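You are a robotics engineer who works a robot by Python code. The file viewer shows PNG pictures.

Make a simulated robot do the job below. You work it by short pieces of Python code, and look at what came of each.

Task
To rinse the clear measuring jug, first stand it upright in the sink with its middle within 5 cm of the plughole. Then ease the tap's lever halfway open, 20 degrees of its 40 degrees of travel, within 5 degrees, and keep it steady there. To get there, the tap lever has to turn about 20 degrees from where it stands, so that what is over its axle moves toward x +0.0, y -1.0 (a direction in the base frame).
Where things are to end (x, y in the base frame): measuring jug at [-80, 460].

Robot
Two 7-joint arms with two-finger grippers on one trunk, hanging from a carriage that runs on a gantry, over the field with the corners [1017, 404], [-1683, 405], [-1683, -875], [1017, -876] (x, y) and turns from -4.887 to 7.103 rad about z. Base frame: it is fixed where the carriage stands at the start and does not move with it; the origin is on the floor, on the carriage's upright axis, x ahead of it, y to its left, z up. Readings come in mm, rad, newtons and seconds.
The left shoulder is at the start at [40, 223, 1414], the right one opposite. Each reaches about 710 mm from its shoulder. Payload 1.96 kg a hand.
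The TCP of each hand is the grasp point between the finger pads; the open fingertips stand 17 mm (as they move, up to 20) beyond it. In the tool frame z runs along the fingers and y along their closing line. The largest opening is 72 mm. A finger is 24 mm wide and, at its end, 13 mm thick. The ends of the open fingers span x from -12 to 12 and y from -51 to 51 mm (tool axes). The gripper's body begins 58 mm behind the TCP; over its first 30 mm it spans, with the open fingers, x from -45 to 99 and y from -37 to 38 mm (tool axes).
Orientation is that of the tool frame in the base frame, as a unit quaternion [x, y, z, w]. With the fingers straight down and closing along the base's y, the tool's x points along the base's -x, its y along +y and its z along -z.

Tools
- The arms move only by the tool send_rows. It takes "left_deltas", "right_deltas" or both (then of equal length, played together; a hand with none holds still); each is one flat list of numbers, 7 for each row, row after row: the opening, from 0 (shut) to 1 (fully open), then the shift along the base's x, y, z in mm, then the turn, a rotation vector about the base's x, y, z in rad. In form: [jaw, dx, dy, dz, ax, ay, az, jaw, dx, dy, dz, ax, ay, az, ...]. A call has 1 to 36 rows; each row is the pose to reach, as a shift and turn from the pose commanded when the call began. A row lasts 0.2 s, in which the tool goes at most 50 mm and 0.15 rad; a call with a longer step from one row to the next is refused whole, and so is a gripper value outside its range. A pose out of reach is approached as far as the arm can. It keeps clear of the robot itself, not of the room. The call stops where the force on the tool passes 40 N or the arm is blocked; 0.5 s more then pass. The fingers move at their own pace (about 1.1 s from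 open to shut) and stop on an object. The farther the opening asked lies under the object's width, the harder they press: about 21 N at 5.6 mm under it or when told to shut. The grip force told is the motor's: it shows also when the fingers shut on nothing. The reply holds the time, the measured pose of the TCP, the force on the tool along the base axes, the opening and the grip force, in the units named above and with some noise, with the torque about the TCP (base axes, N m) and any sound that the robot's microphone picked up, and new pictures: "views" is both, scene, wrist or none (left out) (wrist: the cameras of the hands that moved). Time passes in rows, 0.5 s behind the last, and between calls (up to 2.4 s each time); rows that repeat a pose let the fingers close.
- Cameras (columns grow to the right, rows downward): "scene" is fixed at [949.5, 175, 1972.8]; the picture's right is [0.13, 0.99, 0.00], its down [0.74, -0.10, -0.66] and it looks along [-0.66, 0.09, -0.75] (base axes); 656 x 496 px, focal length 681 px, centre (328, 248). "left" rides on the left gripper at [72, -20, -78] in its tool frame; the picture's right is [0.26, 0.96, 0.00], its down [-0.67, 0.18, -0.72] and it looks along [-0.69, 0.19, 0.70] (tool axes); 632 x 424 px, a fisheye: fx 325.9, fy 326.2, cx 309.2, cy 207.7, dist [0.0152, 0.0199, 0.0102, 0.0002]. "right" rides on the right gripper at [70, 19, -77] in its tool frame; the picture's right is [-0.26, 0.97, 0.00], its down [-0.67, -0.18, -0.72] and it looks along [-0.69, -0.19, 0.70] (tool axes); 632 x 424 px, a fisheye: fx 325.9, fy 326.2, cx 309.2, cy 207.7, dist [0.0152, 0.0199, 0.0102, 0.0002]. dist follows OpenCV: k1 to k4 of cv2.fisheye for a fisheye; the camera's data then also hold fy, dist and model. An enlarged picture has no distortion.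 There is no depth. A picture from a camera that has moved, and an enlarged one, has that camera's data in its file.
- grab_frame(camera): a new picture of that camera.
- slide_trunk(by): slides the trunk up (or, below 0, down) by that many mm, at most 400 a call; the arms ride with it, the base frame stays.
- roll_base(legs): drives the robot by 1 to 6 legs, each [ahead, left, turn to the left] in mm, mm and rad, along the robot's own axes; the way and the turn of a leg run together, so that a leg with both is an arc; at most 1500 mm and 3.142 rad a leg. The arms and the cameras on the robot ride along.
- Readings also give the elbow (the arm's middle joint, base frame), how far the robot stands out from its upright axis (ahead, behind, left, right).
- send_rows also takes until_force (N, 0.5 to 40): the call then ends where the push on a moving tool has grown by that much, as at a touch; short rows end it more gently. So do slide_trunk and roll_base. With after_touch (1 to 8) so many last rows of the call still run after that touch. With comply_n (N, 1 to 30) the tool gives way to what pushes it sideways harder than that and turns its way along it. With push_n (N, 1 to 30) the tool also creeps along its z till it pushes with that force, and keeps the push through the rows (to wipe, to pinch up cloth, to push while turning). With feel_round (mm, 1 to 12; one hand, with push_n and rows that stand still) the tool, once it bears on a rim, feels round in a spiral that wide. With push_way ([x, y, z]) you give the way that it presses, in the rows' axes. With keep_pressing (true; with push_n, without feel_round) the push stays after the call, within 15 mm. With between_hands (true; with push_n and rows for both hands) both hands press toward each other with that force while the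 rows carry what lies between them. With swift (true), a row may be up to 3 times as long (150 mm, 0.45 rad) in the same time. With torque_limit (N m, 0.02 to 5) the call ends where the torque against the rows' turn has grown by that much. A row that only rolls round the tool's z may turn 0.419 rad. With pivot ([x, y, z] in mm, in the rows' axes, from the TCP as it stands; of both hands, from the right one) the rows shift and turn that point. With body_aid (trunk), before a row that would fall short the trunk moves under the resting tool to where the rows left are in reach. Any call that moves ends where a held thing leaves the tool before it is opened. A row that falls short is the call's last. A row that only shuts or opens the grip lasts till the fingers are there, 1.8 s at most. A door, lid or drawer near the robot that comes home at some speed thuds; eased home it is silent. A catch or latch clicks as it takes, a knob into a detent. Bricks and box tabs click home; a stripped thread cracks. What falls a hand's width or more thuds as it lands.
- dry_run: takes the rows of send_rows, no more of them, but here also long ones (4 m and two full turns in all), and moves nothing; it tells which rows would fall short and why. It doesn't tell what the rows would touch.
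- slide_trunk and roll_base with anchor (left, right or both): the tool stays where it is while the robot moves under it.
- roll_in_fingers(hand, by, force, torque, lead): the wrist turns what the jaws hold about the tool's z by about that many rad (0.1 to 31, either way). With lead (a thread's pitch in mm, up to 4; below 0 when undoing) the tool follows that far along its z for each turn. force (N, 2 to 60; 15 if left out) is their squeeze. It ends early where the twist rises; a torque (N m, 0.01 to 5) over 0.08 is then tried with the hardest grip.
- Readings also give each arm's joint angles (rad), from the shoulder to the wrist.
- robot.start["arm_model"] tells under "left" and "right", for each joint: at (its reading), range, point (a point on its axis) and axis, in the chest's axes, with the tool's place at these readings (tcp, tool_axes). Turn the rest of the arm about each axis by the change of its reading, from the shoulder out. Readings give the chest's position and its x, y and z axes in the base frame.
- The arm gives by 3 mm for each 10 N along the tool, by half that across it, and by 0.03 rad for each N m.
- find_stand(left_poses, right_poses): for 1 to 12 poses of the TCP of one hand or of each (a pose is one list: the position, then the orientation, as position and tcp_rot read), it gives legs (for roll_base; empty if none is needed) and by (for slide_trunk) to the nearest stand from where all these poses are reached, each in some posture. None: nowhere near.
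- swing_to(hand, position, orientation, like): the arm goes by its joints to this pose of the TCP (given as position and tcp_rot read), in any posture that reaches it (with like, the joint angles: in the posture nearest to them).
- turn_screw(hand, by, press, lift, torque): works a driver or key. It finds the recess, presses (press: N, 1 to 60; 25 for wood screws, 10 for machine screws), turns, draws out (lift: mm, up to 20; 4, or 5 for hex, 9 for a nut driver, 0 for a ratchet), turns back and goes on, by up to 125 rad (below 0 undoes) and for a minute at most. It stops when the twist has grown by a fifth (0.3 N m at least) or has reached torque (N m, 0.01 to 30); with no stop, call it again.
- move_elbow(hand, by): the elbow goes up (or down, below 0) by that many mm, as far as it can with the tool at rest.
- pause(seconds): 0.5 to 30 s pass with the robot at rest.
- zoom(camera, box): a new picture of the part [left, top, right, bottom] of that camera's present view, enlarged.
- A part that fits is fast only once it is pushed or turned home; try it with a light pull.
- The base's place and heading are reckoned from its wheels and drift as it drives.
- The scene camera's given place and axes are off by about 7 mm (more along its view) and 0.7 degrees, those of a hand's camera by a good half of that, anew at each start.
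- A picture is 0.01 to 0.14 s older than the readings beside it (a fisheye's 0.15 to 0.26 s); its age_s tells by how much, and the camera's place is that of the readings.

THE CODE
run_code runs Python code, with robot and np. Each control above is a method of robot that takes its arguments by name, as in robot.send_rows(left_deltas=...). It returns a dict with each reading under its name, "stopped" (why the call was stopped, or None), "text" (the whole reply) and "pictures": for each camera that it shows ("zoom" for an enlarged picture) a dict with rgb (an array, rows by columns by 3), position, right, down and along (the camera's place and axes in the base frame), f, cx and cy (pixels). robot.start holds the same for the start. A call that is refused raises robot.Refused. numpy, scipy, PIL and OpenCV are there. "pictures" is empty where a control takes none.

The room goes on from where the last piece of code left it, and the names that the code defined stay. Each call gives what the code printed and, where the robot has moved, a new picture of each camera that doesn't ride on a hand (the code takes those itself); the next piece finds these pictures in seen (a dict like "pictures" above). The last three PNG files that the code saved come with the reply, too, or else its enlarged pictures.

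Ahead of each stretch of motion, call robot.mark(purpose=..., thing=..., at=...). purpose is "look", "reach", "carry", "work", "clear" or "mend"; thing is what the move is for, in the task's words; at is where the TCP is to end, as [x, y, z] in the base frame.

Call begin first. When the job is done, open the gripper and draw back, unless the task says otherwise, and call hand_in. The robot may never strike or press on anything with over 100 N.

Request:
begin()

```text
The code runs in /workdir/runs/start0.
time: 0.0
left_position: [277.1, 427.7, 1283.4]
left_tcp_rot: [0.0, 1.0, 0.0, 0.0]
left_ft_force: [-0.3, 0.2, -0.2]
left_wrist_torque: [-0.02, 0.0, 0.0]
left_opening: 72.3
left_grasp_force: 0.0
left_joint angles: [2.587, -0.007, -0.997, 2.07, -0.597, -0.658, -0.525]
left_elbow: [188.6, 242.4, 1627.6]
right_position: [311.0, 28.0, 1182.8]
right_tcp_rot: [-0.001, 1.0, 0.001, 0.0]
right_ft_force: [0.1, -0.2, -0.4]
right_wrist_torque: [0.01, -0.01, -0.01]
right_opening: 72.2
right_grasp_force: 0.1
right_joint angles: [2.22, -0.243, 0.909, 1.777, 0.649, -0.466, 0.454]
right_elbow: [246.6, -139.3, 1548.9]
trunk travel left (down, up): [-737.0, 103.0]
robot x, y, heading: [0.4, 1.3, 0.003]
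stands out: [356.0, 94.0, 479.0, 284.0]
chest position: [-0.8, -0.7, 1413.5]
chest axes: [[1.0, 0.0, 0.0], [0.0, 1.0, 0.0], [0.0, 0.0, 1.0]]
at 0 s; pictures: scene
```

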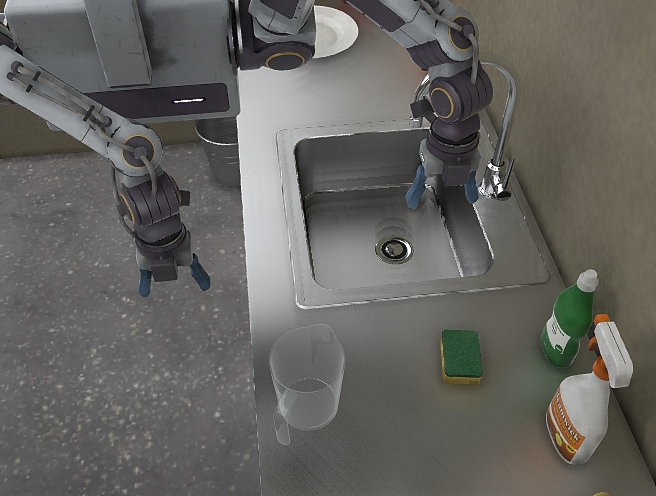

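```python
from PIL import Image
import json
print(robot.start.keys())
print(robot.start['arm_model'])
def save(p,name,s=1):
    im=Image.fromarray(p['rgb'])
    if s!=1: im=im.resize((int(im.width*s),int(im.height*s)),Image.LANCZOS)
    im.save(name)
def meta(p): return {k:v for k,v in p.items() if k!='rgb'}
S0=robot.grab_frame(camera='scene')['pictures']['scene']
L0=robot.grab_frame(camera='left')['pictures']['left']
R0=robot.grab_frame(camera='right')['pictures']['right']
for p in (S0,L0,R0): print(meta(p))
save(S0,'s0.png',2);save(L0,'l0.png',2);save(R0,'r0.png',2)
```

```text
dict_keys(['stopped', 'text', 'time', 'left_position', 'left_tcp_rot', 'left_ft_force', 'left_wrist_torque', 'left_opening', 'left_grasp_force', 'left_joint angles', 'left_elbow', 'right_position', 'right_tcp_rot', 'right_ft_force', 'right_wrist_torque', 'right_opening', 'right_grasp_force', 'right_joint angles', 'right_elbow', 'trunk travel left (down, up)', 'robot x, y, heading', 'stands out', 'chest position', 'chest axes', 'pictures', 'arm_model'])
{'left': {'at': [2.58693, -0.00628, -0.99658, 2.07066, -0.59708, -0.65747, -0.52517], 'range': [[-1.15192, 2.96706], [-0.40143, 2.56563], [-2.56563, 2.56563], [0.03491, 2.51327], [-1.46608, 1.46608], [-2.00713, 2.00713], [-3.00197, 3.00197]], 'point': [[40.0, 157.9, 0.0], [40.0, 222.7, 0.0], [81.2, 222.2, 66.5], [190.1, 244.4, 213.7], [240.8, 406.3, 97.1], [277.5, 427.6, 42.2], [277.5, 427.6, -12.8]], 'axis': [[0.0, -1.0, 0.0], [-0.8501, 0.0, 0.5267], [-0.5267, 0.0062, -0.8501], [-0.712, 0.5432, 0.4451], [0.6848, 0.3969, 0.6111], [0.5015, -0.8652, 0.0], [0.0, 0.0, 1.0]], 'slides': [False, False, False, False, False, False, False], 'tcp': [277.5, 427.6, -130.8], 'tool_axes': [[-1.0, -0.0001, 0.0], [-0.0001, 1.0, 0.0], [0.0, 0.0, -1.0]]}, 'right':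 {'at': [2.21971, -0.2419, 0.90984, 1.77744, 0.64979, -0.46653, 0.45344], 'range': [[-1.15192, 2.96706], [-0.40143, 2.56563], [-2.56563, 2.56563], [0.03491, 2.51327], [-1.46608, 1.46608], [-2.00713, 2.00713], [-3.00197, 3.00197]], 'point': [[40.0, -157.9, 0.0], [40.0, -222.7, 0.0], [100.5, -203.9, 45.9], [247.7, -139.0, 136.2], [281.6, 14.9, 3.7], [309.7, 28.6, -58.3], [309.7, 28.6, -113.3]], 'axis': [[0.0, -1.0, 0.0], [0.6044, 0.0, -0.7967], [0.7735, 0.2396, 0.5868], [-0.5943, 0.596, 0.54], [-0.8022, -0.3917, -0.4505], [0.4387, -0.8986, 0.0001], [0.0007, 0.0003, -1.0]], 'slides': [False, False, False, False, False, False, False], 'tcp': [309.8, 28.7, -231.3], 'tool_axes': [[-1.0, -0.0008, -0.0007], [-0.0008, 1.0, 0.0003], [0.0007, 0.0003, -1.0]]}}
{'position': array([ 949.5,  175. , 1972.8]), 'right': array([0.1349, 0.9909, 0.    ]), 'down': array([ 0.7408, -0.1009, -0.6641]), 'along': array([-0.658 ,  0.0896, -0.7477]), 'f': 681.4, 'cx': 328.0, 'cy': 248.0, 'age_s': 0.076}
{'position': array([ 205.6,  406.4, 1361. ]), 'right': array([-2.627e-01,  9.648e-01,  9.000e-04]), 'down': array([0.6744, 0.1829, 0.7153]), 'along': array([ 0.69  ,  0.1886, -0.6989]), 'f': 325.9, 'cx': 309.2, 'cy': 207.7, 'fy': 326.2, 'dist': array([0.0152, 0.0199, 0.0102, 0.0002]), 'model': 'fisheye', 'age_s': 0.212}
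{'position': array([ 238.5,   47.8, 1260.4]), 'right': array([0.2605, 0.9655, 0.0019]), 'down': array([ 0.6734, -0.1831,  0.7163]), 'along': array([ 0.692 , -0.1854, -0.6978]), 'f': 325.9, 'cx': 309.2, 'cy': 207.7, 'fy': 326.2, 'dist': array([0.0152, 0.0199, 0.0102, 0.0002]), 'model': 'fisheye', 'age_s': 0.176}
at 0 s; pictures: s0.png, l0.png, r0.png
```

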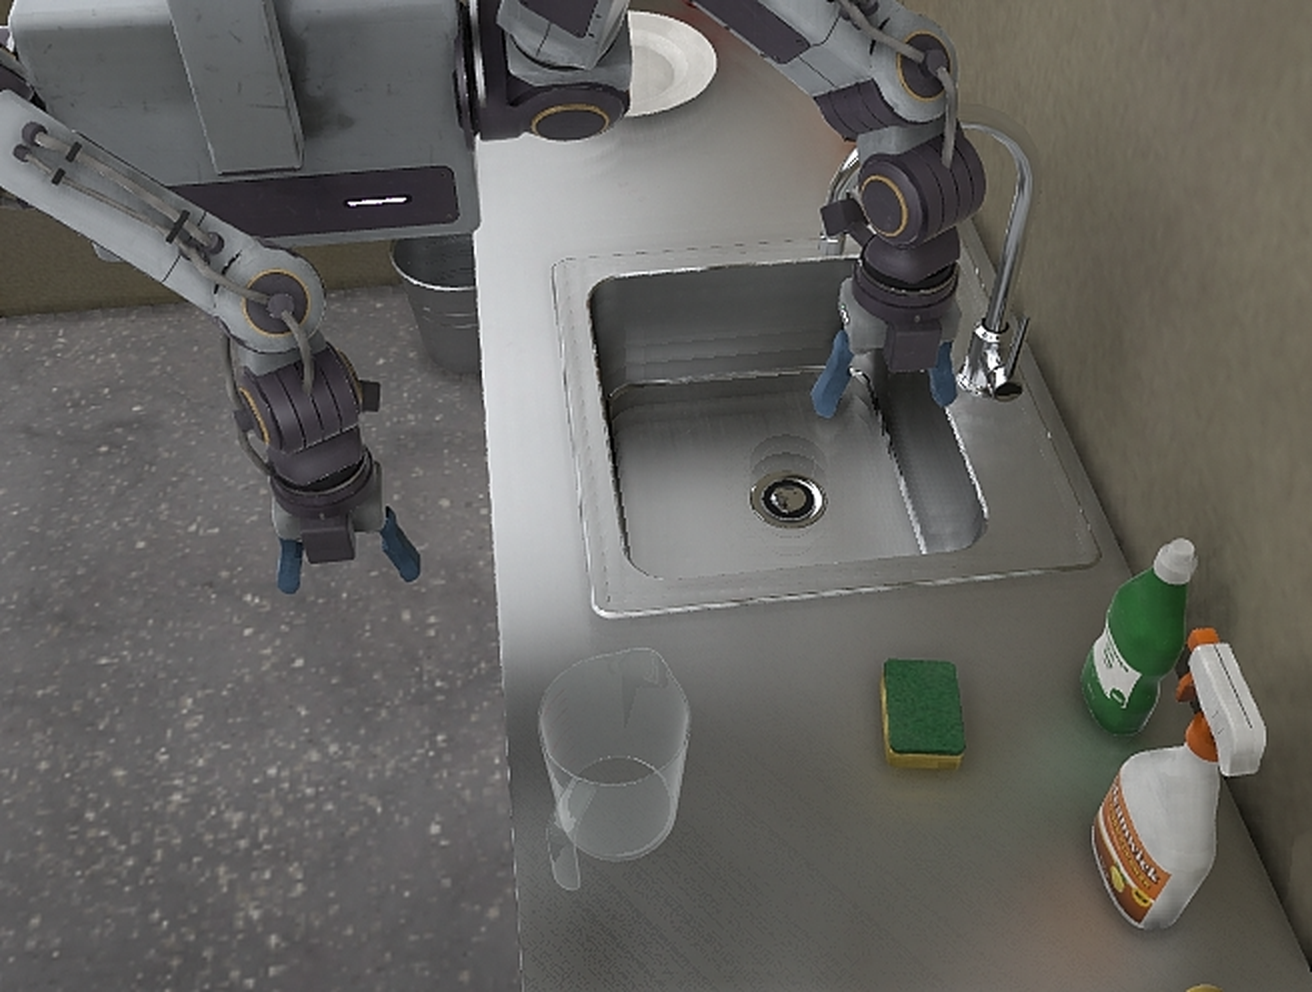

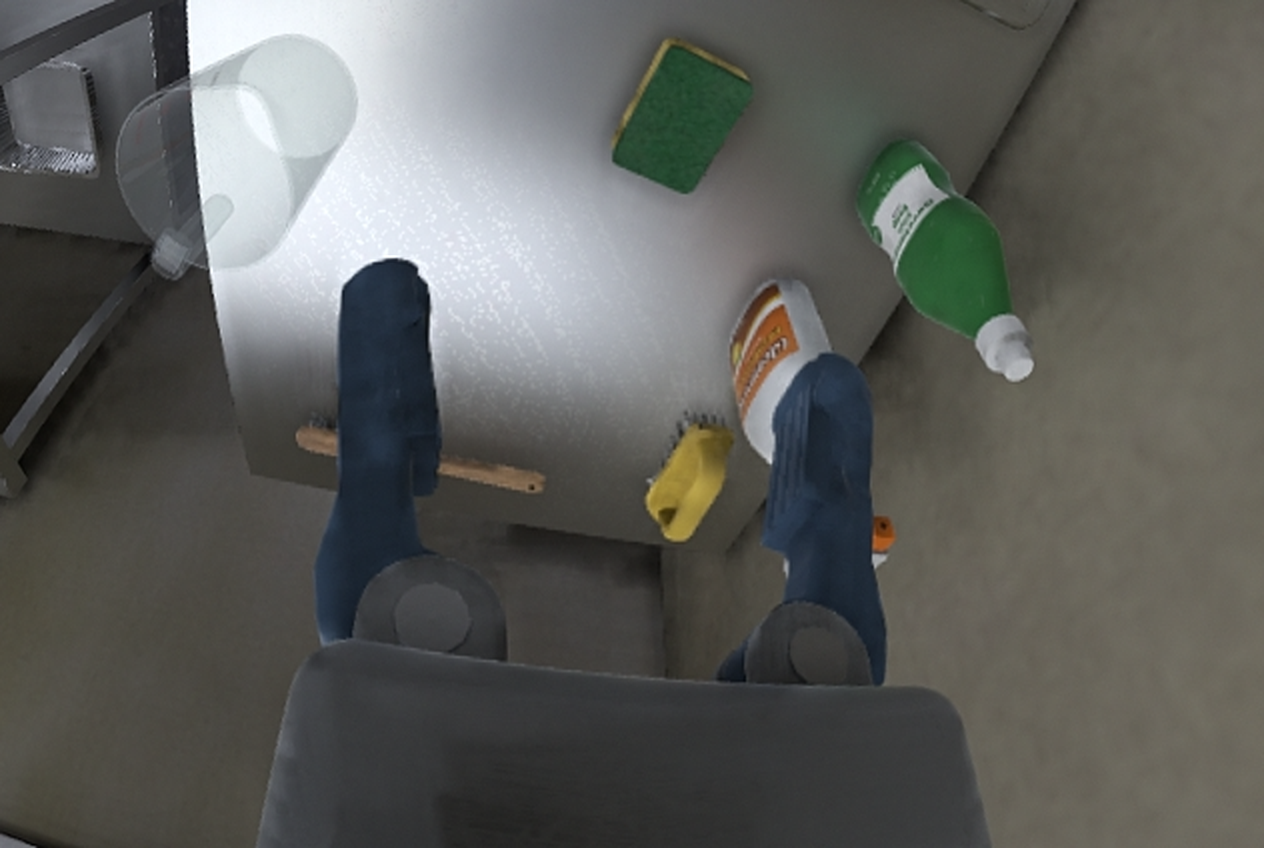

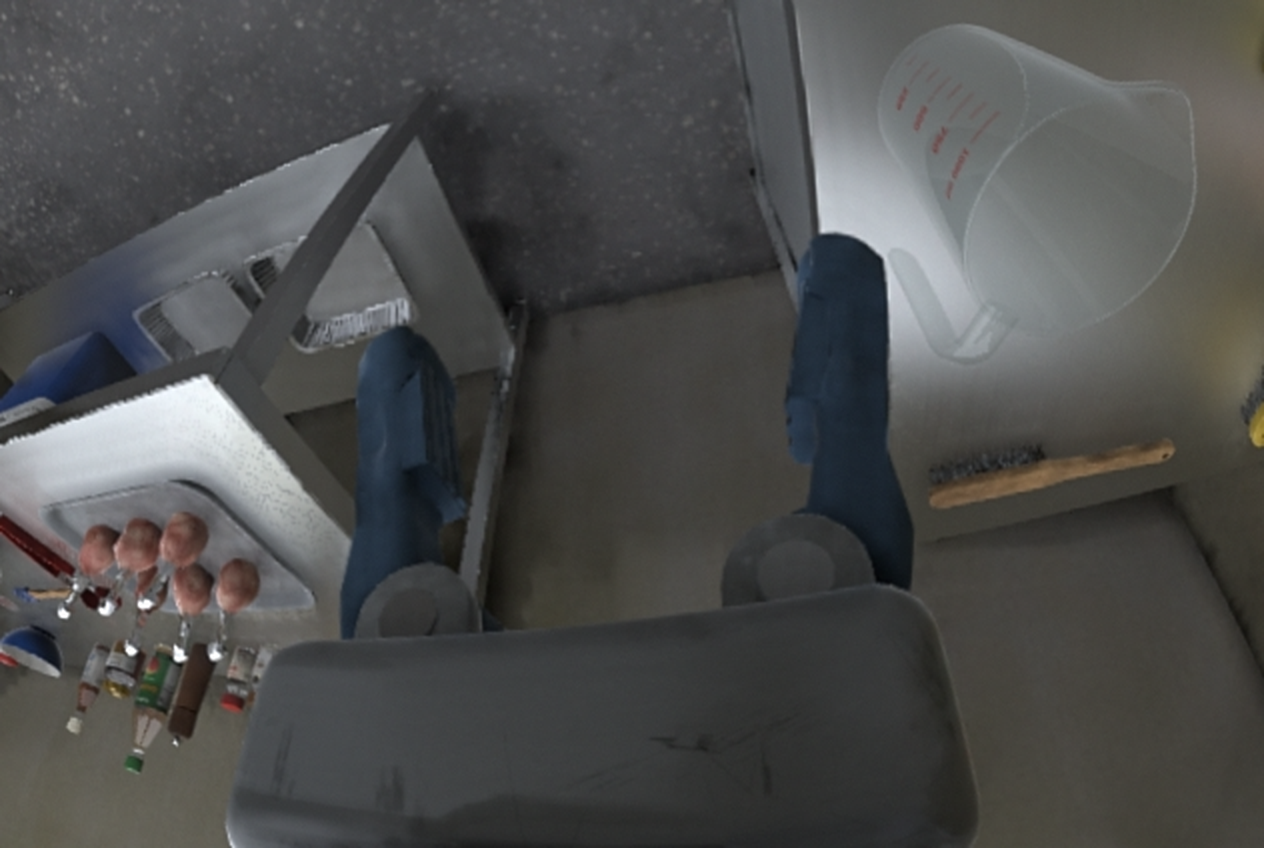

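```python
Zt=robot.zoom(camera='scene',box=[445,125,555,225])['pictures']['zoom']
Zj=robot.zoom(camera='scene',box=[235,310,385,455])['pictures']['zoom']
Zs=robot.zoom(camera='scene',box=[260,40,570,320])['pictures']['zoom']
for p in (Zt,Zj,Zs): print(meta(p),p['rgb'].shape)
save(Zt,'zt.png',1.5);save(Zj,'zj.png',1.5);save(Zs,'zs.png',1.5)
```

```text
{'position': array([ 949.5,  175. , 1972.8]), 'right': array([0.1349, 0.9909, 0.    ]), 'down': array([ 0.7408, -0.1009, -0.6641]), 'along': array([-0.658 ,  0.0896, -0.7477]), 'f': 3379.6, 'cx': -525.1, 'cy': 610.1, 'age_s': 0.076} (496, 656, 3)
{'position': array([ 949.5,  175. , 1972.8]), 'right': array([0.1349, 0.9909, 0.    ]), 'down': array([ 0.7408, -0.1009, -0.6641]), 'along': array([-0.658 ,  0.0896, -0.7477]), 'f': 2330.8, 'cx': 389.6, 'cy': -212.1, 'age_s': 0.076} (496, 656, 3)
{'position': array([ 949.5,  175. , 1972.8]), 'right': array([0.1349, 0.9909, 0.    ]), 'down': array([ 0.7408, -0.1009, -0.6641]), 'along': array([-0.658 ,  0.0896, -0.7477]), 'f': 1207.0, 'cx': 173.9, 'cy': 368.5, 'age_s': 0.076} (496, 656, 3)
at 0 s; pictures: zt.png, zj.png, zs.png
```

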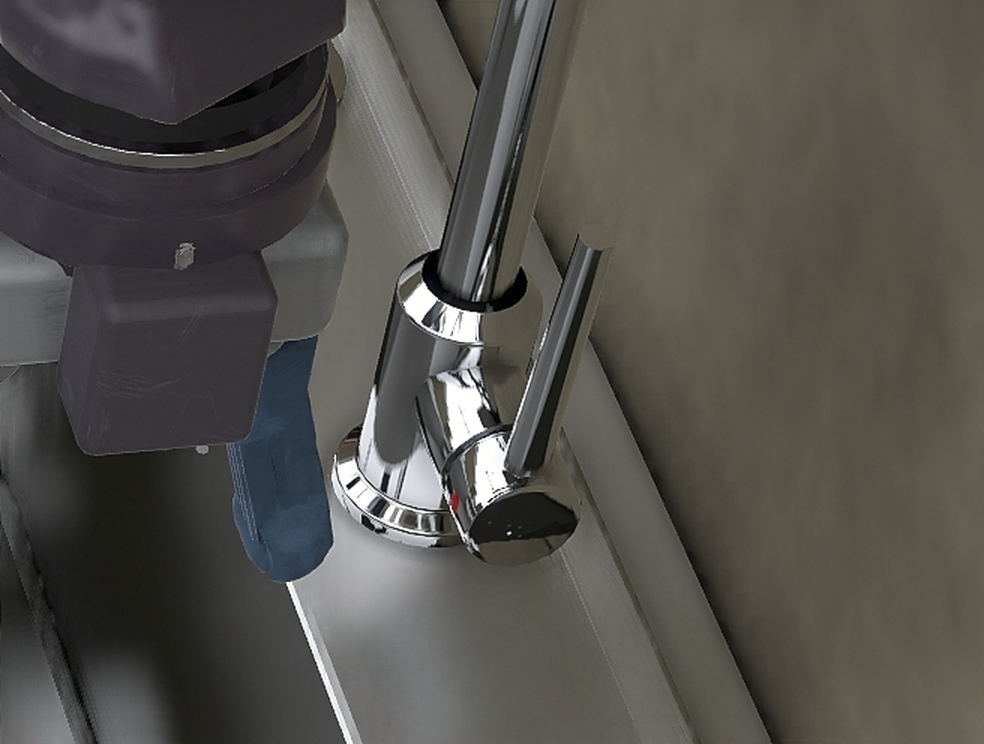

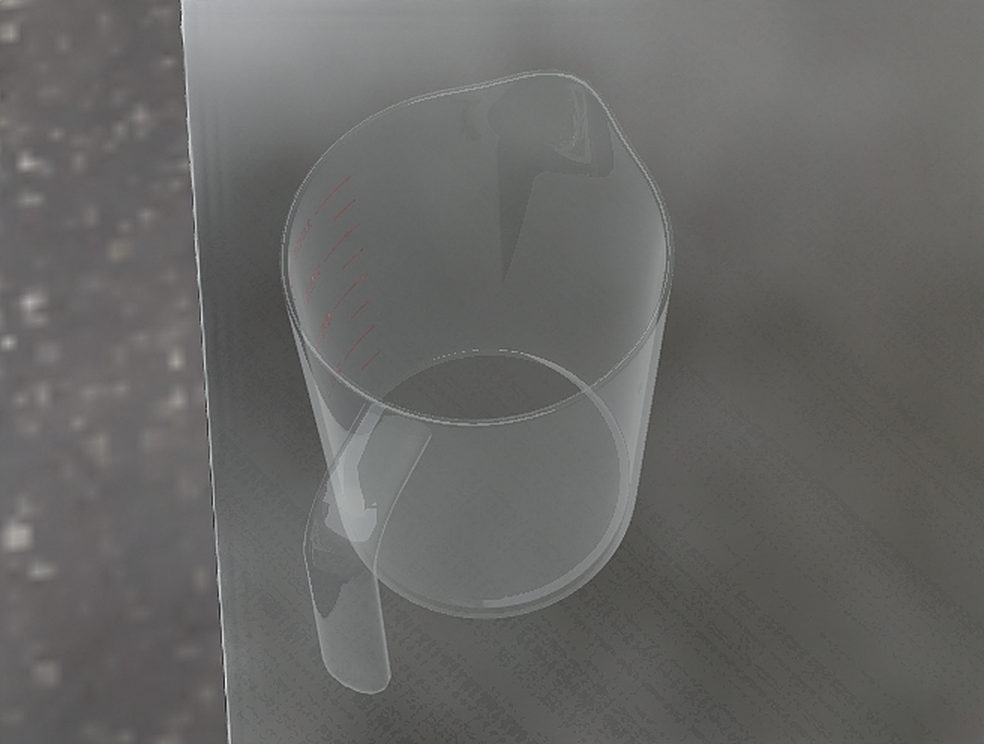

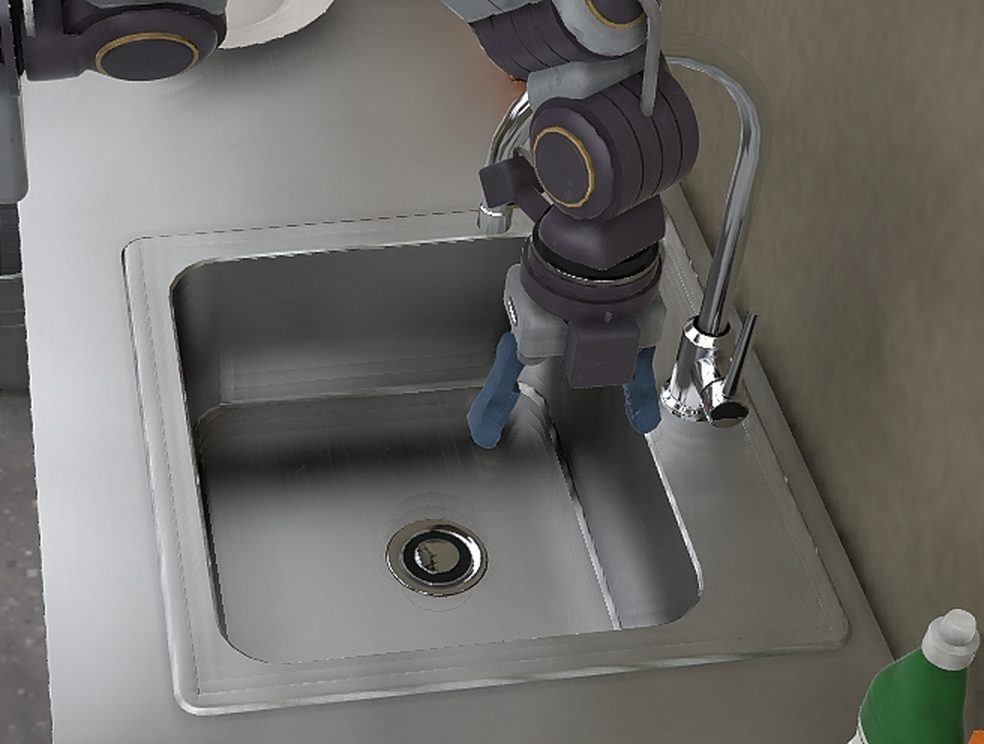

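```python
import cv2
from scipy.spatial.transform import Rotation as Rot
from scipy.optimize import least_squares
def ray(p,u,v,s=1):
    if s!=1: u=(u+0.5)/s-0.5; v=(v+0.5)/s-0.5
    x=(u-p['cx'])/p['f']; y=(v-p['cy'])/p.get('fy',p['f'])
    if p.get('model')=='fisheye':
        td=np.hypot(x,y); t=td; k=p['dist']
        for _ in range(20):
            t=t-(t*(1+k[0]*t**2+k[1]*t**4+k[2]*t**6+k[3]*t**8)-td)/(1+3*k[0]*t**2+5*k[1]*t**4+7*k[2]*t**6+9*k[3]*t**8)
        d=np.array([x/td*np.sin(t),y/td*np.sin(t),np.cos(t)]) if td>0 else np.array([0,0,1.])
    else: d=np.array([x,y,1.])
    w=d[0]*np.array(p['right'])+d[1]*np.array(p['down'])+d[2]*np.array(p['along'])
    return np.array(p['position'],float),w/np.linalg.norm(w)
def proj(p,X,s=1):
    X=np.atleast_2d(X)-np.array(p['position'])
    c=np.stack([X@p['right'],X@p['down'],X@p['along']],1)
    if p.get('model')=='fisheye':
        r=np.hypot(c[:,0],c[:,1]); t=np.arctan2(r,c[:,2]); k=p['dist']
        td=t*(1+k[0]*t**2+k[1]*t**4+k[2]*t**6+k[3]*t**8)
        x=c[:,0]/r*td; y=c[:,1]/r*td
    else: x=c[:,0]/c[:,2]; y=c[:,1]/c[:,2]
    uv=np.stack([x*p['f']+p['cx'],y*p.get('fy',p['f'])+p['cy']],1)
    return (uv+0.5)*s-0.5
def tri(rays):
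    A=np.zeros((3,3));b=np.zeros(3)
    for o,d in rays:
        M=np.eye(3)-np.outer(d,d);A+=M;b+=M@o
    X=np.linalg.solve(A,b)
    return X.round(1),[round(float(np.linalg.norm(np.cross(X-o,d))),1) for o,d in rays]
def atz(r,z):
    o,d=r; return (o+d*(z-o[2])/d[2]).round(1)
def atx(r,x):
    o,d=r; return (o+d*(x-o[0])/d[0]).round(1)
def aty(r,y):
    o,d=r; return (o+d*(y-o[1])/d[1]).round(1)
# sponge corners
print(tri([ray(S0,886,660,2),ray(L0,671,42,2)]))
print(tri([ray(S0,955,661,2),ray(L0,753,84,2)]))
print(tri([ray(S0,965,754,2),ray(L0,690,195,2)]))
print(tri([ray(S0,889,752,2),ray(L0,612,158,2)]))
print('cap',tri([ray(S0,1181,547,2),ray(L0,1019,369,2)]))
print('spout',tri([ray(Zj,566,73,1.5),ray(L0,255,88,2),ray(R0,1185,90,2)]))
print('bottom ctr',tri([ray(Zj,488,482,1.5),ray(L0,297,96,2),ray(R0,953,100,2)]))
print('handle end',tri([ray(Zj,360,690,1.5),ray(L0,226,199,2),ray(R0,896,252,2)]))
r=ray(Zs,437,557,1.5)
for z in (700,720,740,760,780): print(atz(r,z))
ZL=robot.zoom(camera='left',box=[40,0,200,150])['pictures']['zoom']
ZR=robot.zoom(camera='right',box=[420,0,620,195])['pictures']['zoom']
print(meta(ZL),meta(ZR))
save(ZL,'zl.png',1.5);save(ZR,'zr.png',1.5)
```

```text
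(array([286.2, 465.6, 969. ]), [5.8, 5.8])
(array([296.4, 523.6, 968.4]), [8.1, 8.1])
(array([384.7, 510.8, 960.4]), [5.8, 5.8])
(array([372.7, 450.5, 959.1]), [3.1, 3.1])
cap (array([ 336.4,  664.8, 1143.8]), [10.6, 10.6])
spout (array([ 323.4,  250.6, 1061.5]), [11.3, 4.5, 11.3])
bottom ctr (array([380.9, 214.1, 920.4]), [9.1, 4.8, 10.1])
handle end (array([460. , 165.5, 948.1]), [7.5, 4.4, 9.0])
[-143.4  490.4  700. ]
[-126.2  485.5  720. ]
[-109.   480.5  740. ]
[-91.8 475.5 760. ]
[-74.7 470.6 780. ]
{'position': array([ 205.6,  406.4, 1361. ]), 'right': array([-2.627e-01,  9.648e-01,  9.000e-04]), 'down': array([0.6744, 0.1829, 0.7153]), 'along': array([ 0.69  ,  0.1886, -0.6989]), 'f': 721.0, 'cx': 885.0, 'cy': 723.8, 'age_s': 0.212} {'position': array([ 238.5,   47.8, 1260.4]), 'right': array([0.2605, 0.9655, 0.0019]), 'down': array([ 0.6734, -0.1831,  0.7163]), 'along': array([ 0.692 , -0.1854, -0.6978]), 'f': 524.7, 'cx': -185.4, 'cy': 599.1, 'age_s': 0.176}
at 0 s; pictures: zl.png, zr.png
```

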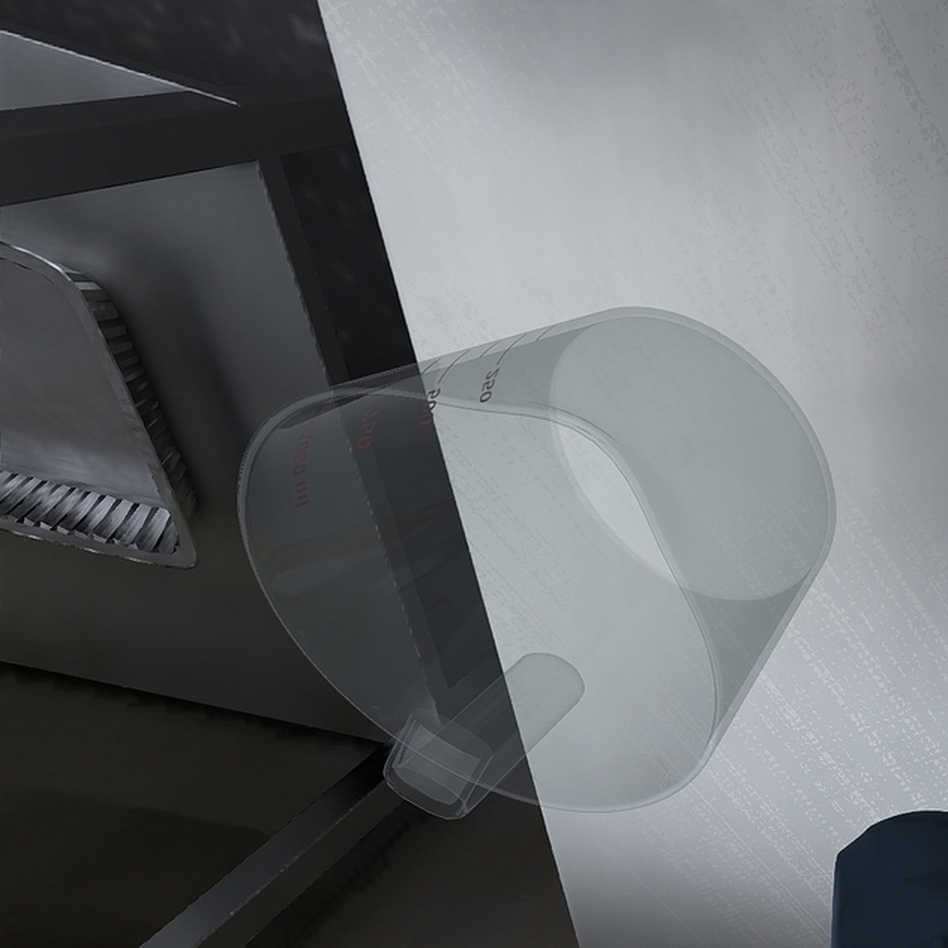

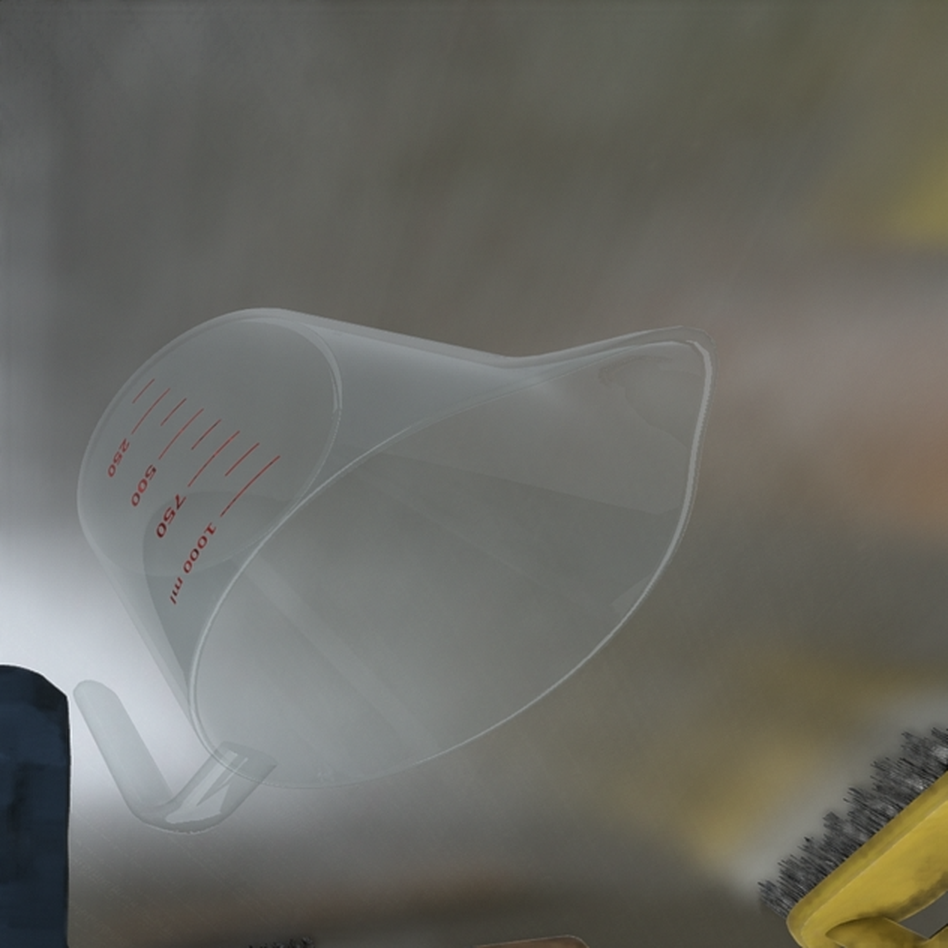

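```python
Za=robot.zoom(camera='scene',box=[115,215,235,305])['pictures']['zoom']
Zb=robot.zoom(camera='scene',box=[385,130,505,220])['pictures']['zoom']
def draw(p,pts,name,s=1.5,lines=None,col=(255,0,0)):
    im=np.array(Image.fromarray(p['rgb']).resize((int(p['rgb'].shape[1]*s),int(p['rgb'].shape[0]*s)),Image.LANCZOS))
    if pts is not None and len(pts):
        for uv in proj(p,np.array(pts),s): cv2.circle(im,(int(round(uv[0])),int(round(uv[1]))),2,col,-1)
    for ln in lines or []:
        cv2.polylines(im,[proj(p,np.array(ln),s).round().astype(np.int32)],False,(0,255,0),1)
    Image.fromarray(im).save(name)
st=robot.start
def toolpts(pos,q,pts): return np.array(pos)+Rot.from_quat(q).apply(pts)
tips=[[0,-43,17],[0,43,17],[0,0,0],[0,-36,0],[0,36,0]]
draw(Za,toolpts(st['right_position'],st['right_tcp_rot'],tips),'a.png')
draw(Zb,toolpts(st['left_position'],st['left_tcp_rot'],tips),'b.png')
```

```text
at 0 s; pictures: a.png, b.png
```

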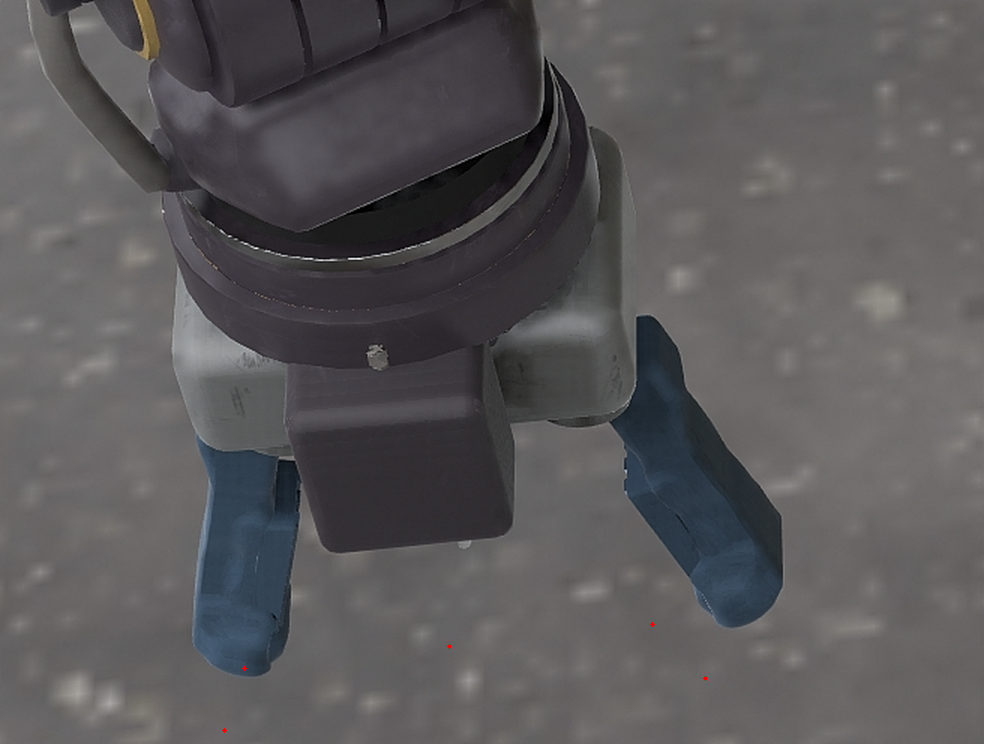

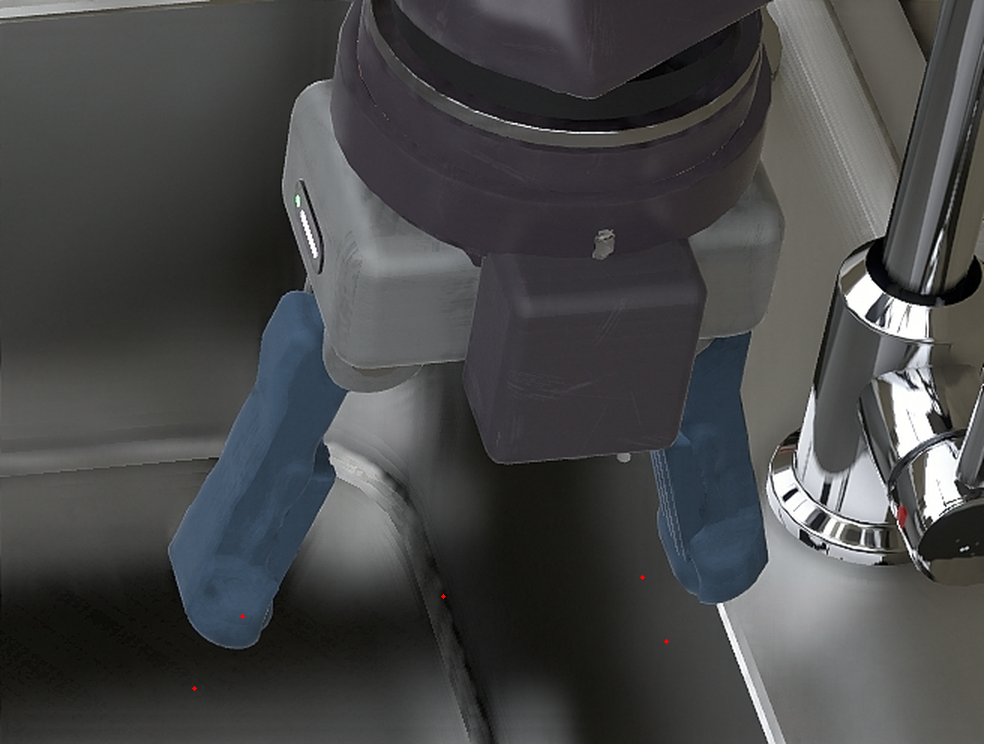

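```python
def corr(p,c):
    q=dict(p); R=Rot.from_rotvec(c[3:6])
    q['position']=np.array(p['position'])+c[:3]
    for k in ('right','down','along'): q[k]=R.apply(p[k])
    return q
rimS=[(283,262),(290,212),(320,160),(365,120),(672,255),(660,310),(625,365),(560,410),(480,425),(410,416),(340,375),(300,325)]
botS=[(490,618),(430,608),(385,582),(560,603),(610,560)]
rimL=[(238,500),(245,455),(275,412),(252,575),(300,665),(360,735),(540,807),(600,811),(660,803),(700,770),(719,700),(710,640)]
botL=[(640,307),(700,320),(770,365),(820,440),(835,505),(828,550)]
rimR=[(191,690),(205,620),(250,548),(310,487),(380,440),(203,740),(320,788),(400,773),(500,722),(600,645),(660,572)]
botR=[(78,500),(90,430),(130,375),(190,328),(255,308)]
tipobs=[(Za,(243,660),toolpts(st['right_position'],st['right_tcp_rot'],[0,-44,17])),(Za,(735,612),toolpts(st['right_position'],st['right_tcp_rot'],[0,44,17])),
(Zb,(228,630),toolpts(st['left_position'],st['left_tcp_rot'],[0,-44,17])),(Zb,(712,586),toolpts(st['left_position'],st['left_tcp_rot'],[0,44,17]))]
def atz_(r,z):
    o,d=r; return o+d*(z-o[2])/d[2]
pts=[[(0,S0,886,660,2),(1,L0,671,46,2)],[(0,S0,955,661,2),(1,L0,752,86,2)],[(0,S0,965,754,2),(1,L0,690,195,2)],[(0,S0,889,752,2),(1,L0,613,158,2)],[(0,S0,1181,547,2),(1,L0,1019,369,2)],
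 [(0,Zj,566,72,1.5),(1,ZL,600,432,1.5),(2,ZR,706,334,1.5)],[(1,L0,531,485,2),(2,R0,1165,451,2)],[(1,L0,297,436,2),(2,R0,930,499,2)]]
def res(x):
    C=[x[0:6],x[6:12],x[12:18]]; cx,cy,zt,R,zb,r,zs=x[18:25]
    out=[]
    for i,(Z,rim,bot) in enumerate([(Zj,rimS,botS),(ZL,rimL,botL),(ZR,rimR,botR)]):
        p=corr(Z,C[i])
        for uv in rim: X=atz_(ray(p,*uv,1.5),zt); out.append((np.hypot(X[0]-cx,X[1]-cy)-R)/0.8)
        for uv in bot: X=atz_(ray(p,*uv,1.5),zb); out.append((np.hypot(X[0]-cx,X[1]-cy)-r)/1.0)
    for Z,uv,X in tipobs: out+=list((proj(corr(Z,C[0]),X,1.5)[0]-uv)/12)
    for pt in pts:
        rs=[ray(corr(Z,C[i]),u,v,s) for i,Z,u,v,s in pt]
        A=sum(np.eye(3)-np.outer(d,d) for o,d in rs); b=sum((np.eye(3)-np.outer(d,d))@o for o,d in rs); X=np.linalg.solve(A,b)
        for o,d in rs: out+=list(np.cross(X-o,d)/1.5)
    X=atz_(ray(corr(Zs,C[0]),437,557,1.5),zs); out+=list((X[:2]-[-80,460])/3)
    out+=list(C[0][:3]/6)+list(C[0][3:]/0.009)
    for c in C[1:]: out+=list(c[:3]/3)+list(c[3:]/0.006)
    return np.array(out)
x0=np.r_[np.zeros(18),381,214,1061,58,920,50,780]
sol=least_squares(res,x0,x_scale=np.r_[([1]*3+[.001]*3)*3,np.ones(7)])
np.set_printoptions(suppress=True,precision=4,linewidth=150)
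print(sol.x,sol.cost); print(np.sqrt(np.diag(np.linalg.inv(sol.jac.T@sol.jac))))
CS,CL,CR=sol.x[:6],sol.x[6:12],sol.x[12:18]
def sr(Z,u,v,s=1.5): return ray(corr(Z,CS),u,v,s)
zc=sol.x[22]
print('handle end',tri([sr(Zj,360,688),ray(corr(ZL,CL),560,668,1.5),ray(corr(ZR,CR),86,686,1.5)]))
print('handle knee',tri([sr(Zj,342,545),ray(corr(ZL,CL),422,800,1.5),ray(corr(ZR,CR),180,828,1.5)]))
print('handle root',tri([sr(Zj,402,410),ray(corr(ZL,CL),452,735,1.5),ray(corr(ZR,CR),256,760,1.5)]))
print('sink opening')
for uv in [(172,290),(200,263),(400,243),(228,640),(270,662),(660,622),(703,580),(650,435),(195,450)]: print(uv,atz(sr(Zs,*uv),zc+3))
print('tap base',atz(sr(Zt,415,480),zc+5))
print('wall',atz(sr(Zt,770,740),zc),atz(sr(Zt,440,5),zc), 'front',atz(sr(Zs,25,200),zc),atz(sr(Zs,52,740),zc))
```

```text
[  -3.5044    3.9168   -3.9079   -0.0068   -0.0123    0.0078   -5.1897   -3.1264    1.1571    0.0113    0.003    -0.004    -4.5781    2.9086
    8.8841   -0.0023    0.0071    0.005   383.5862  213.7425 1056.2746   59.0216  910.0288   48.9796  745.2758] 63.52452676834706
[3.8758 3.4568 3.7015 0.0031 0.0039 0.0037 2.0694 1.8729 1.7668 0.0034 0.0038 0.0046 1.9598 1.6981 1.9524 0.0038 0.0037 0.0053 1.6241 1.1335 2.4856
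 0.3024 3.9081 0.8599 5.3696]
handle end (array([463.2, 164.5, 939.4]), [0.9, 1.2, 0.9])
handle knee (array([ 464.4,  166. , 1039. ]), [2.2, 2.4, 2.9])
handle root (array([ 430. ,  185.8, 1046.9]), [0.6, 2.0, 2.2])
sink opening
(172, 290) [-275.3  250.8  913. ]
(200, 263) [-308.4  279.1  913. ]
(400, 243) [-311.9  461.4  913. ]
(228, 640) [120.6 254.5 913. ]
(270, 662) [145.  282.7 913. ]
(660, 622) [145.9 575.8 913. ]
(703, 580) [110.4 619.2 913. ]
(650, 435) [-45.2 620.4 913. ]
(195, 450) [-77.3 250.6 913. ]
tap base [-81.3 664.5 915. ]
wall [ 29.6 737.  910. ] [-300.2  737.   910. ] front [-423.3  127.3  910. ] [191.4 120.4 910. ]
at 0 s; pictures: none, as the robot has not moved
```

```python
print(res(sol.x).round(1))
sol2=least_squares(res,sol.x,loss='cauchy',f_scale=1.5,x_scale=np.r_[([1]*3+[.001]*3)*3,np.ones(7)])
print(sol2.x); print(res(sol2.x).round(1))
def circ(c,r,z): 
    t=np.linspace(0,2*np.pi,60); return np.stack([c[0]+r*np.cos(t),c[1]+r*np.sin(t),0*t+z],1)
x=sol.x
for Z,C,n in ((Zj,CS,'a'),(ZL,CL,'b'),(ZR,CR,'c')):
    draw(corr(Z,C),np.r_[circ(x[18:20],x[21],x[20]),circ(x[18:20],x[23],x[22])],n+'.png')
```

```text
[-0.1  0.4  0.2  0.5 -0.4 -0.5  0.2  0.9  0.1  0.2 -0.9 -0.7 -0.4 -0.1  0.4  0.3 -0.2 -2.1 -1.5 -0.6 -1.6  1.5  6.3 -1.8 -2.3  0.1 -0.1 -0.2  1.
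  0.4  0.8  1.7  0.5 -0.1 -0.  -0.5  0.8  1.   0.9 -0.3 -0.3  0.7  1.3 -1.4 -0.7 -0.1 -1.7 -0.3 -1.1 -0.5  0.4  0.2 -0.2  0.2 -0.6 -0.2 -1.1  0.1
 -1.3  0.2 -0.  -0.2 -0.3  0.1 -0.   1.   0.1 -0.6 -1.2  0.1 -0.2  0.2  0.  -0.1 -0.2  0.  -0.1 -0.8  0.   0.5  0.9 -0.2  0.3  0.9  0.6 -0.3 -1.
  0.1 -0.5 -1.4  0.3  1.   1.4  0.7  0.2  0.8 -0.8 -0.4 -0.  -0.4 -0.1 -0.2  0.3  0.2  0.2  0.7 -0.   0.1 -0.7 -0.2  0.2  0.7 -0.6  0.7 -0.7 -0.8
 -1.4  0.9 -1.7 -1.   0.4  1.9  0.5 -0.7 -1.5  1.   3.  -0.4  1.2  0.8]
[  -0.709     2.9052   -4.1552   -0.0051   -0.0089    0.0086   -2.537    -2.0465    8.9201    0.0052   -0.0011   -0.0018   -1.333     3.831
   16.2973   -0.002     0.0037    0.0023  387.4499  213.6743 1064.9189   58.7937  920.5961   48.5804  750.7347]
[-0.3  0.1 -0.1  0.2 -0.7 -0.8  0.   0.8  0.1  0.2 -1.  -0.8 -0.3 -0.1  0.3  0.5 -0.  -0.7 -0.6 -0.3  0.5  4.2  9.2  0.3 -0.8  0.9  0.2 -0.6  0.4
  0.3  0.4  1.1 -0.1 -0.5 -0.2 -0.6  0.7  1.   1.  -0.3 -0.4  1.   1.7 -0.9 -0.3  0.1 -1.2  0.2 -0.7 -0.3  0.4  0.4  0.1  0.4 -0.2 -0.2 -0.4  0.1
 -0.6  0.2 -0.  -0.1 -0.2  0.  -0.   1.   0.1 -0.6 -1.1  0.1 -0.2  0.   0.  -0.  -0.   0.  -0.  -1.   0.1  0.5  1.  -0.2  0.4  0.5  0.3 -0.2 -0.5
  0.  -0.3 -1.3  0.1  0.9  1.3  0.7  0.2  0.8 -0.7 -0.3 -0.  -0.2 -0.  -0.1  0.2  0.1  0.1  0.2 -0.   0.  -0.2 -0.1  0.2  0.7 -0.1  0.5 -0.7 -0.6
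 -1.   1.  -0.8 -0.7  3.   0.9 -0.2 -0.3 -0.4  1.3  5.4 -0.3  0.6  0.4]
at 0 s; pictures: a.png, b.png, c.png
```

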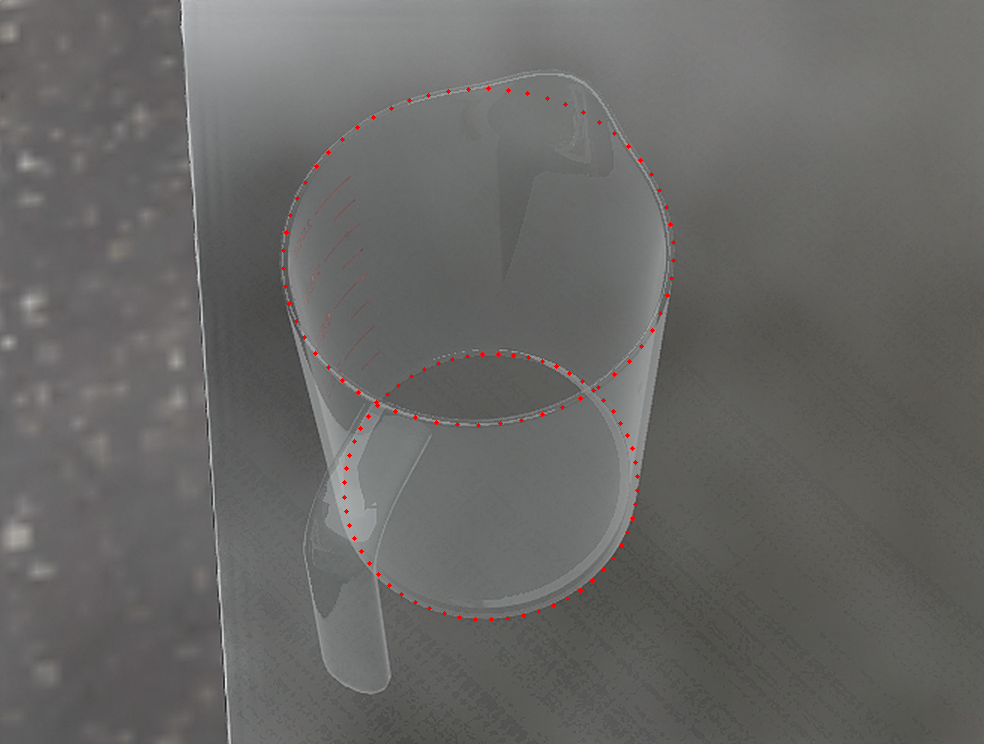

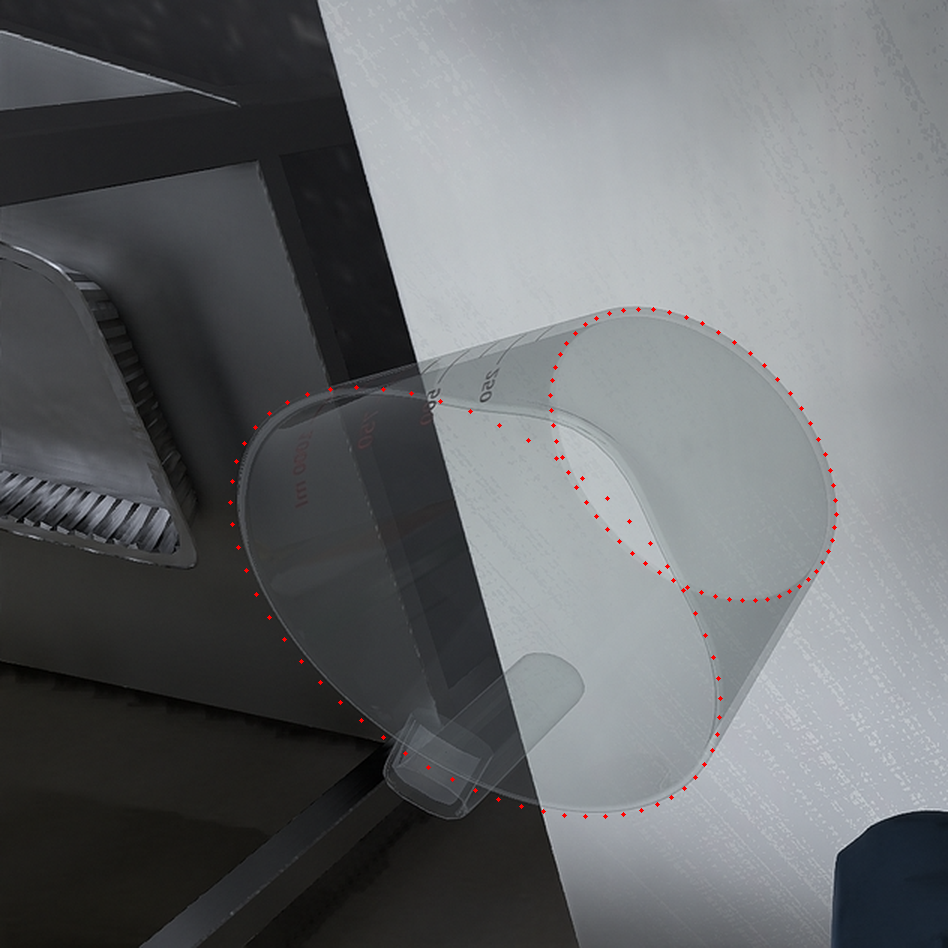

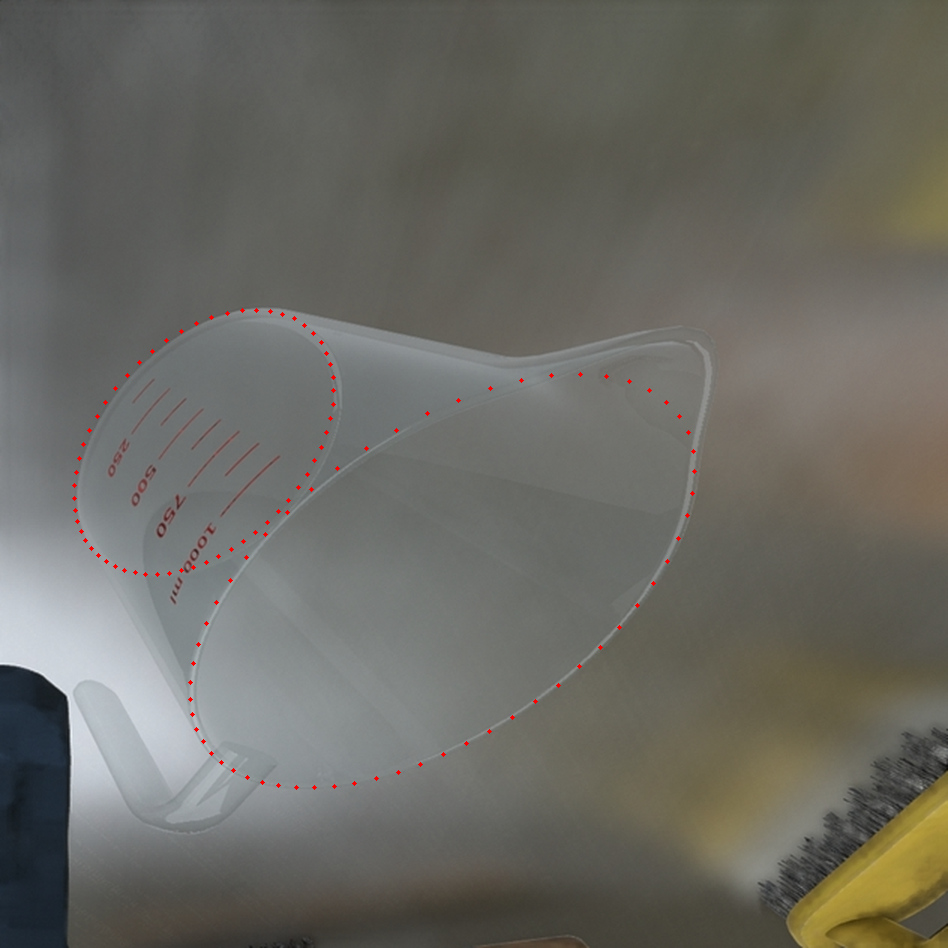

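```python
rimL=[(238,500),(245,455),(275,412),(256,575),(540,806),(600,811),(660,803),(700,770),(719,700),(710,640)]
sol=least_squares(res,x0,x_scale=np.r_[([1]*3+[.001]*3)*3,np.ones(7)])
print(sol.x,sol.cost); print(res(sol.x).round(1))
CS,CL,CR=sol.x[:6],sol.x[6:12],sol.x[12:18]
zc=sol.x[22]
print('handle end',tri([sr(Zj,360,688),ray(corr(ZL,CL),560,668,1.5),ray(corr(ZR,CR),86,686,1.5)]))
print('handle knee',tri([sr(Zj,342,545),ray(corr(ZL,CL),422,800,1.5),ray(corr(ZR,CR),180,828,1.5)]))
print('handle root',tri([sr(Zj,402,410),ray(corr(ZL,CL),452,735,1.5),ray(corr(ZR,CR),256,760,1.5)]))
print('handle width',atz(sr(Zj,304,545),1035),atz(sr(Zj,377,570),1035))
tb=atz(sr(Zt,415,480),zc+5);print('tap base',tb)
for n,uv in dict(nozzle=(494,228),left=(497,150),top=(660,45),right=(757,140),collar=(710,328)).items(): print(n,atx(sr(Zs,*uv),-80))
print('lever tip',aty(sr(Zt,596,237),tb[1]),'lever root',aty(sr(Zt,523,468),tb[1]),'hub face',aty(sr(Zt,524,525),tb[1]))
for uv in [(172,290),(200,263),(400,243),(228,640),(270,662),(660,622),(703,580),(650,435),(195,450)]: print(uv,atz(sr(Zs,*uv),zc+3))
```

```text
[  -0.6023    3.2312   -6.4492   -0.0062   -0.0085    0.0079   -5.6357   -1.0835    3.082     0.0048    0.0017   -0.0033   -4.7816    2.8549
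    7.8373   -0.0002    0.0036    0.0042  383.7285  213.5433 1056.7628   59.0243  911.8725   48.5726  748.8138] 28.797532037695525
[-0.2  0.3  0.3  0.7 -0.5 -0.6  0.1  0.8 -0.   0.  -1.1 -0.9 -0.1  0.1  0.6  0.7  0.2 -0.2 -0.4 -0.3 -0.   0.6 -0.2  1.3  0.3 -0.9 -0.1  0.6  0.5
  1.1 -0.2 -0.6 -0.2 -0.6  0.7  1.   0.9 -0.4 -0.5  0.7  1.4 -1.2 -0.7 -0.2 -1.4 -0.1 -1.  -0.5  0.4  0.3 -0.3  0.3 -0.6 -0.1 -1.1  0.2 -1.4  0.3
 -0.  -0.2 -0.3  0.1 -0.1  1.1  0.1 -0.7 -1.2  0.2 -0.2  0.2  0.  -0.1 -0.2  0.  -0.1 -0.8  0.1  0.5  0.9 -0.2  0.3  0.7  0.5 -0.2 -0.8  0.1 -0.4
 -1.2  0.3  0.8  1.2  0.5  0.3  0.6 -0.6 -0.3 -0.  -0.4 -0.1 -0.1  0.3  0.2  0.   0.1 -0.   0.  -0.1 -0.   0.2  0.6 -0.1  0.5 -1.1 -0.7 -0.9  0.9
 -1.9 -0.4  1.   0.8  0.3 -0.6 -1.6  1.   2.6 -0.   0.6  0.7]
handle end (array([463.4, 164.1, 942. ]), [1.3, 1.7, 1.3])
handle knee (array([ 464.9,  165.6, 1040.8]), [2.2, 1.9, 2.6])
handle root (array([ 430.4,  185.4, 1048.5]), [0.6, 1.0, 1.4])
handle width [ 462.5  153.5 1035. ] [ 473.2  173.9 1035. ]
tap base [-82.3 664.4 916.9]
nozzle [ -80.   479.1 1116. ]
left [ -80.   474.6 1186.3]
top [ -80.   580.6 1262.6]
right [ -80.   666.7 1176.1]
collar [-80.  665.6 995.6]
lever tip [ -10.3  664.4 1074.6] lever root [-17.2 664.4 983.9] hub face [ -7.9 664.4 970.8]
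(172, 290) [-276.8  250.7  914.9]
(200, 263) [-310.1  279.1  914.9]
(400, 243) [-313.8  461.5  914.9]
(228, 640) [120.4 254.4 914.9]
(270, 662) [144.8 282.5 914.9]
(660, 622) [145.6 575.3 914.9]
(703, 580) [110.  618.8 914.9]
(650, 435) [-46.1 620.2 914.9]
(195, 450) [-78.  250.5 914.9]
at 0 s; pictures: none, as the robot has not moved
```

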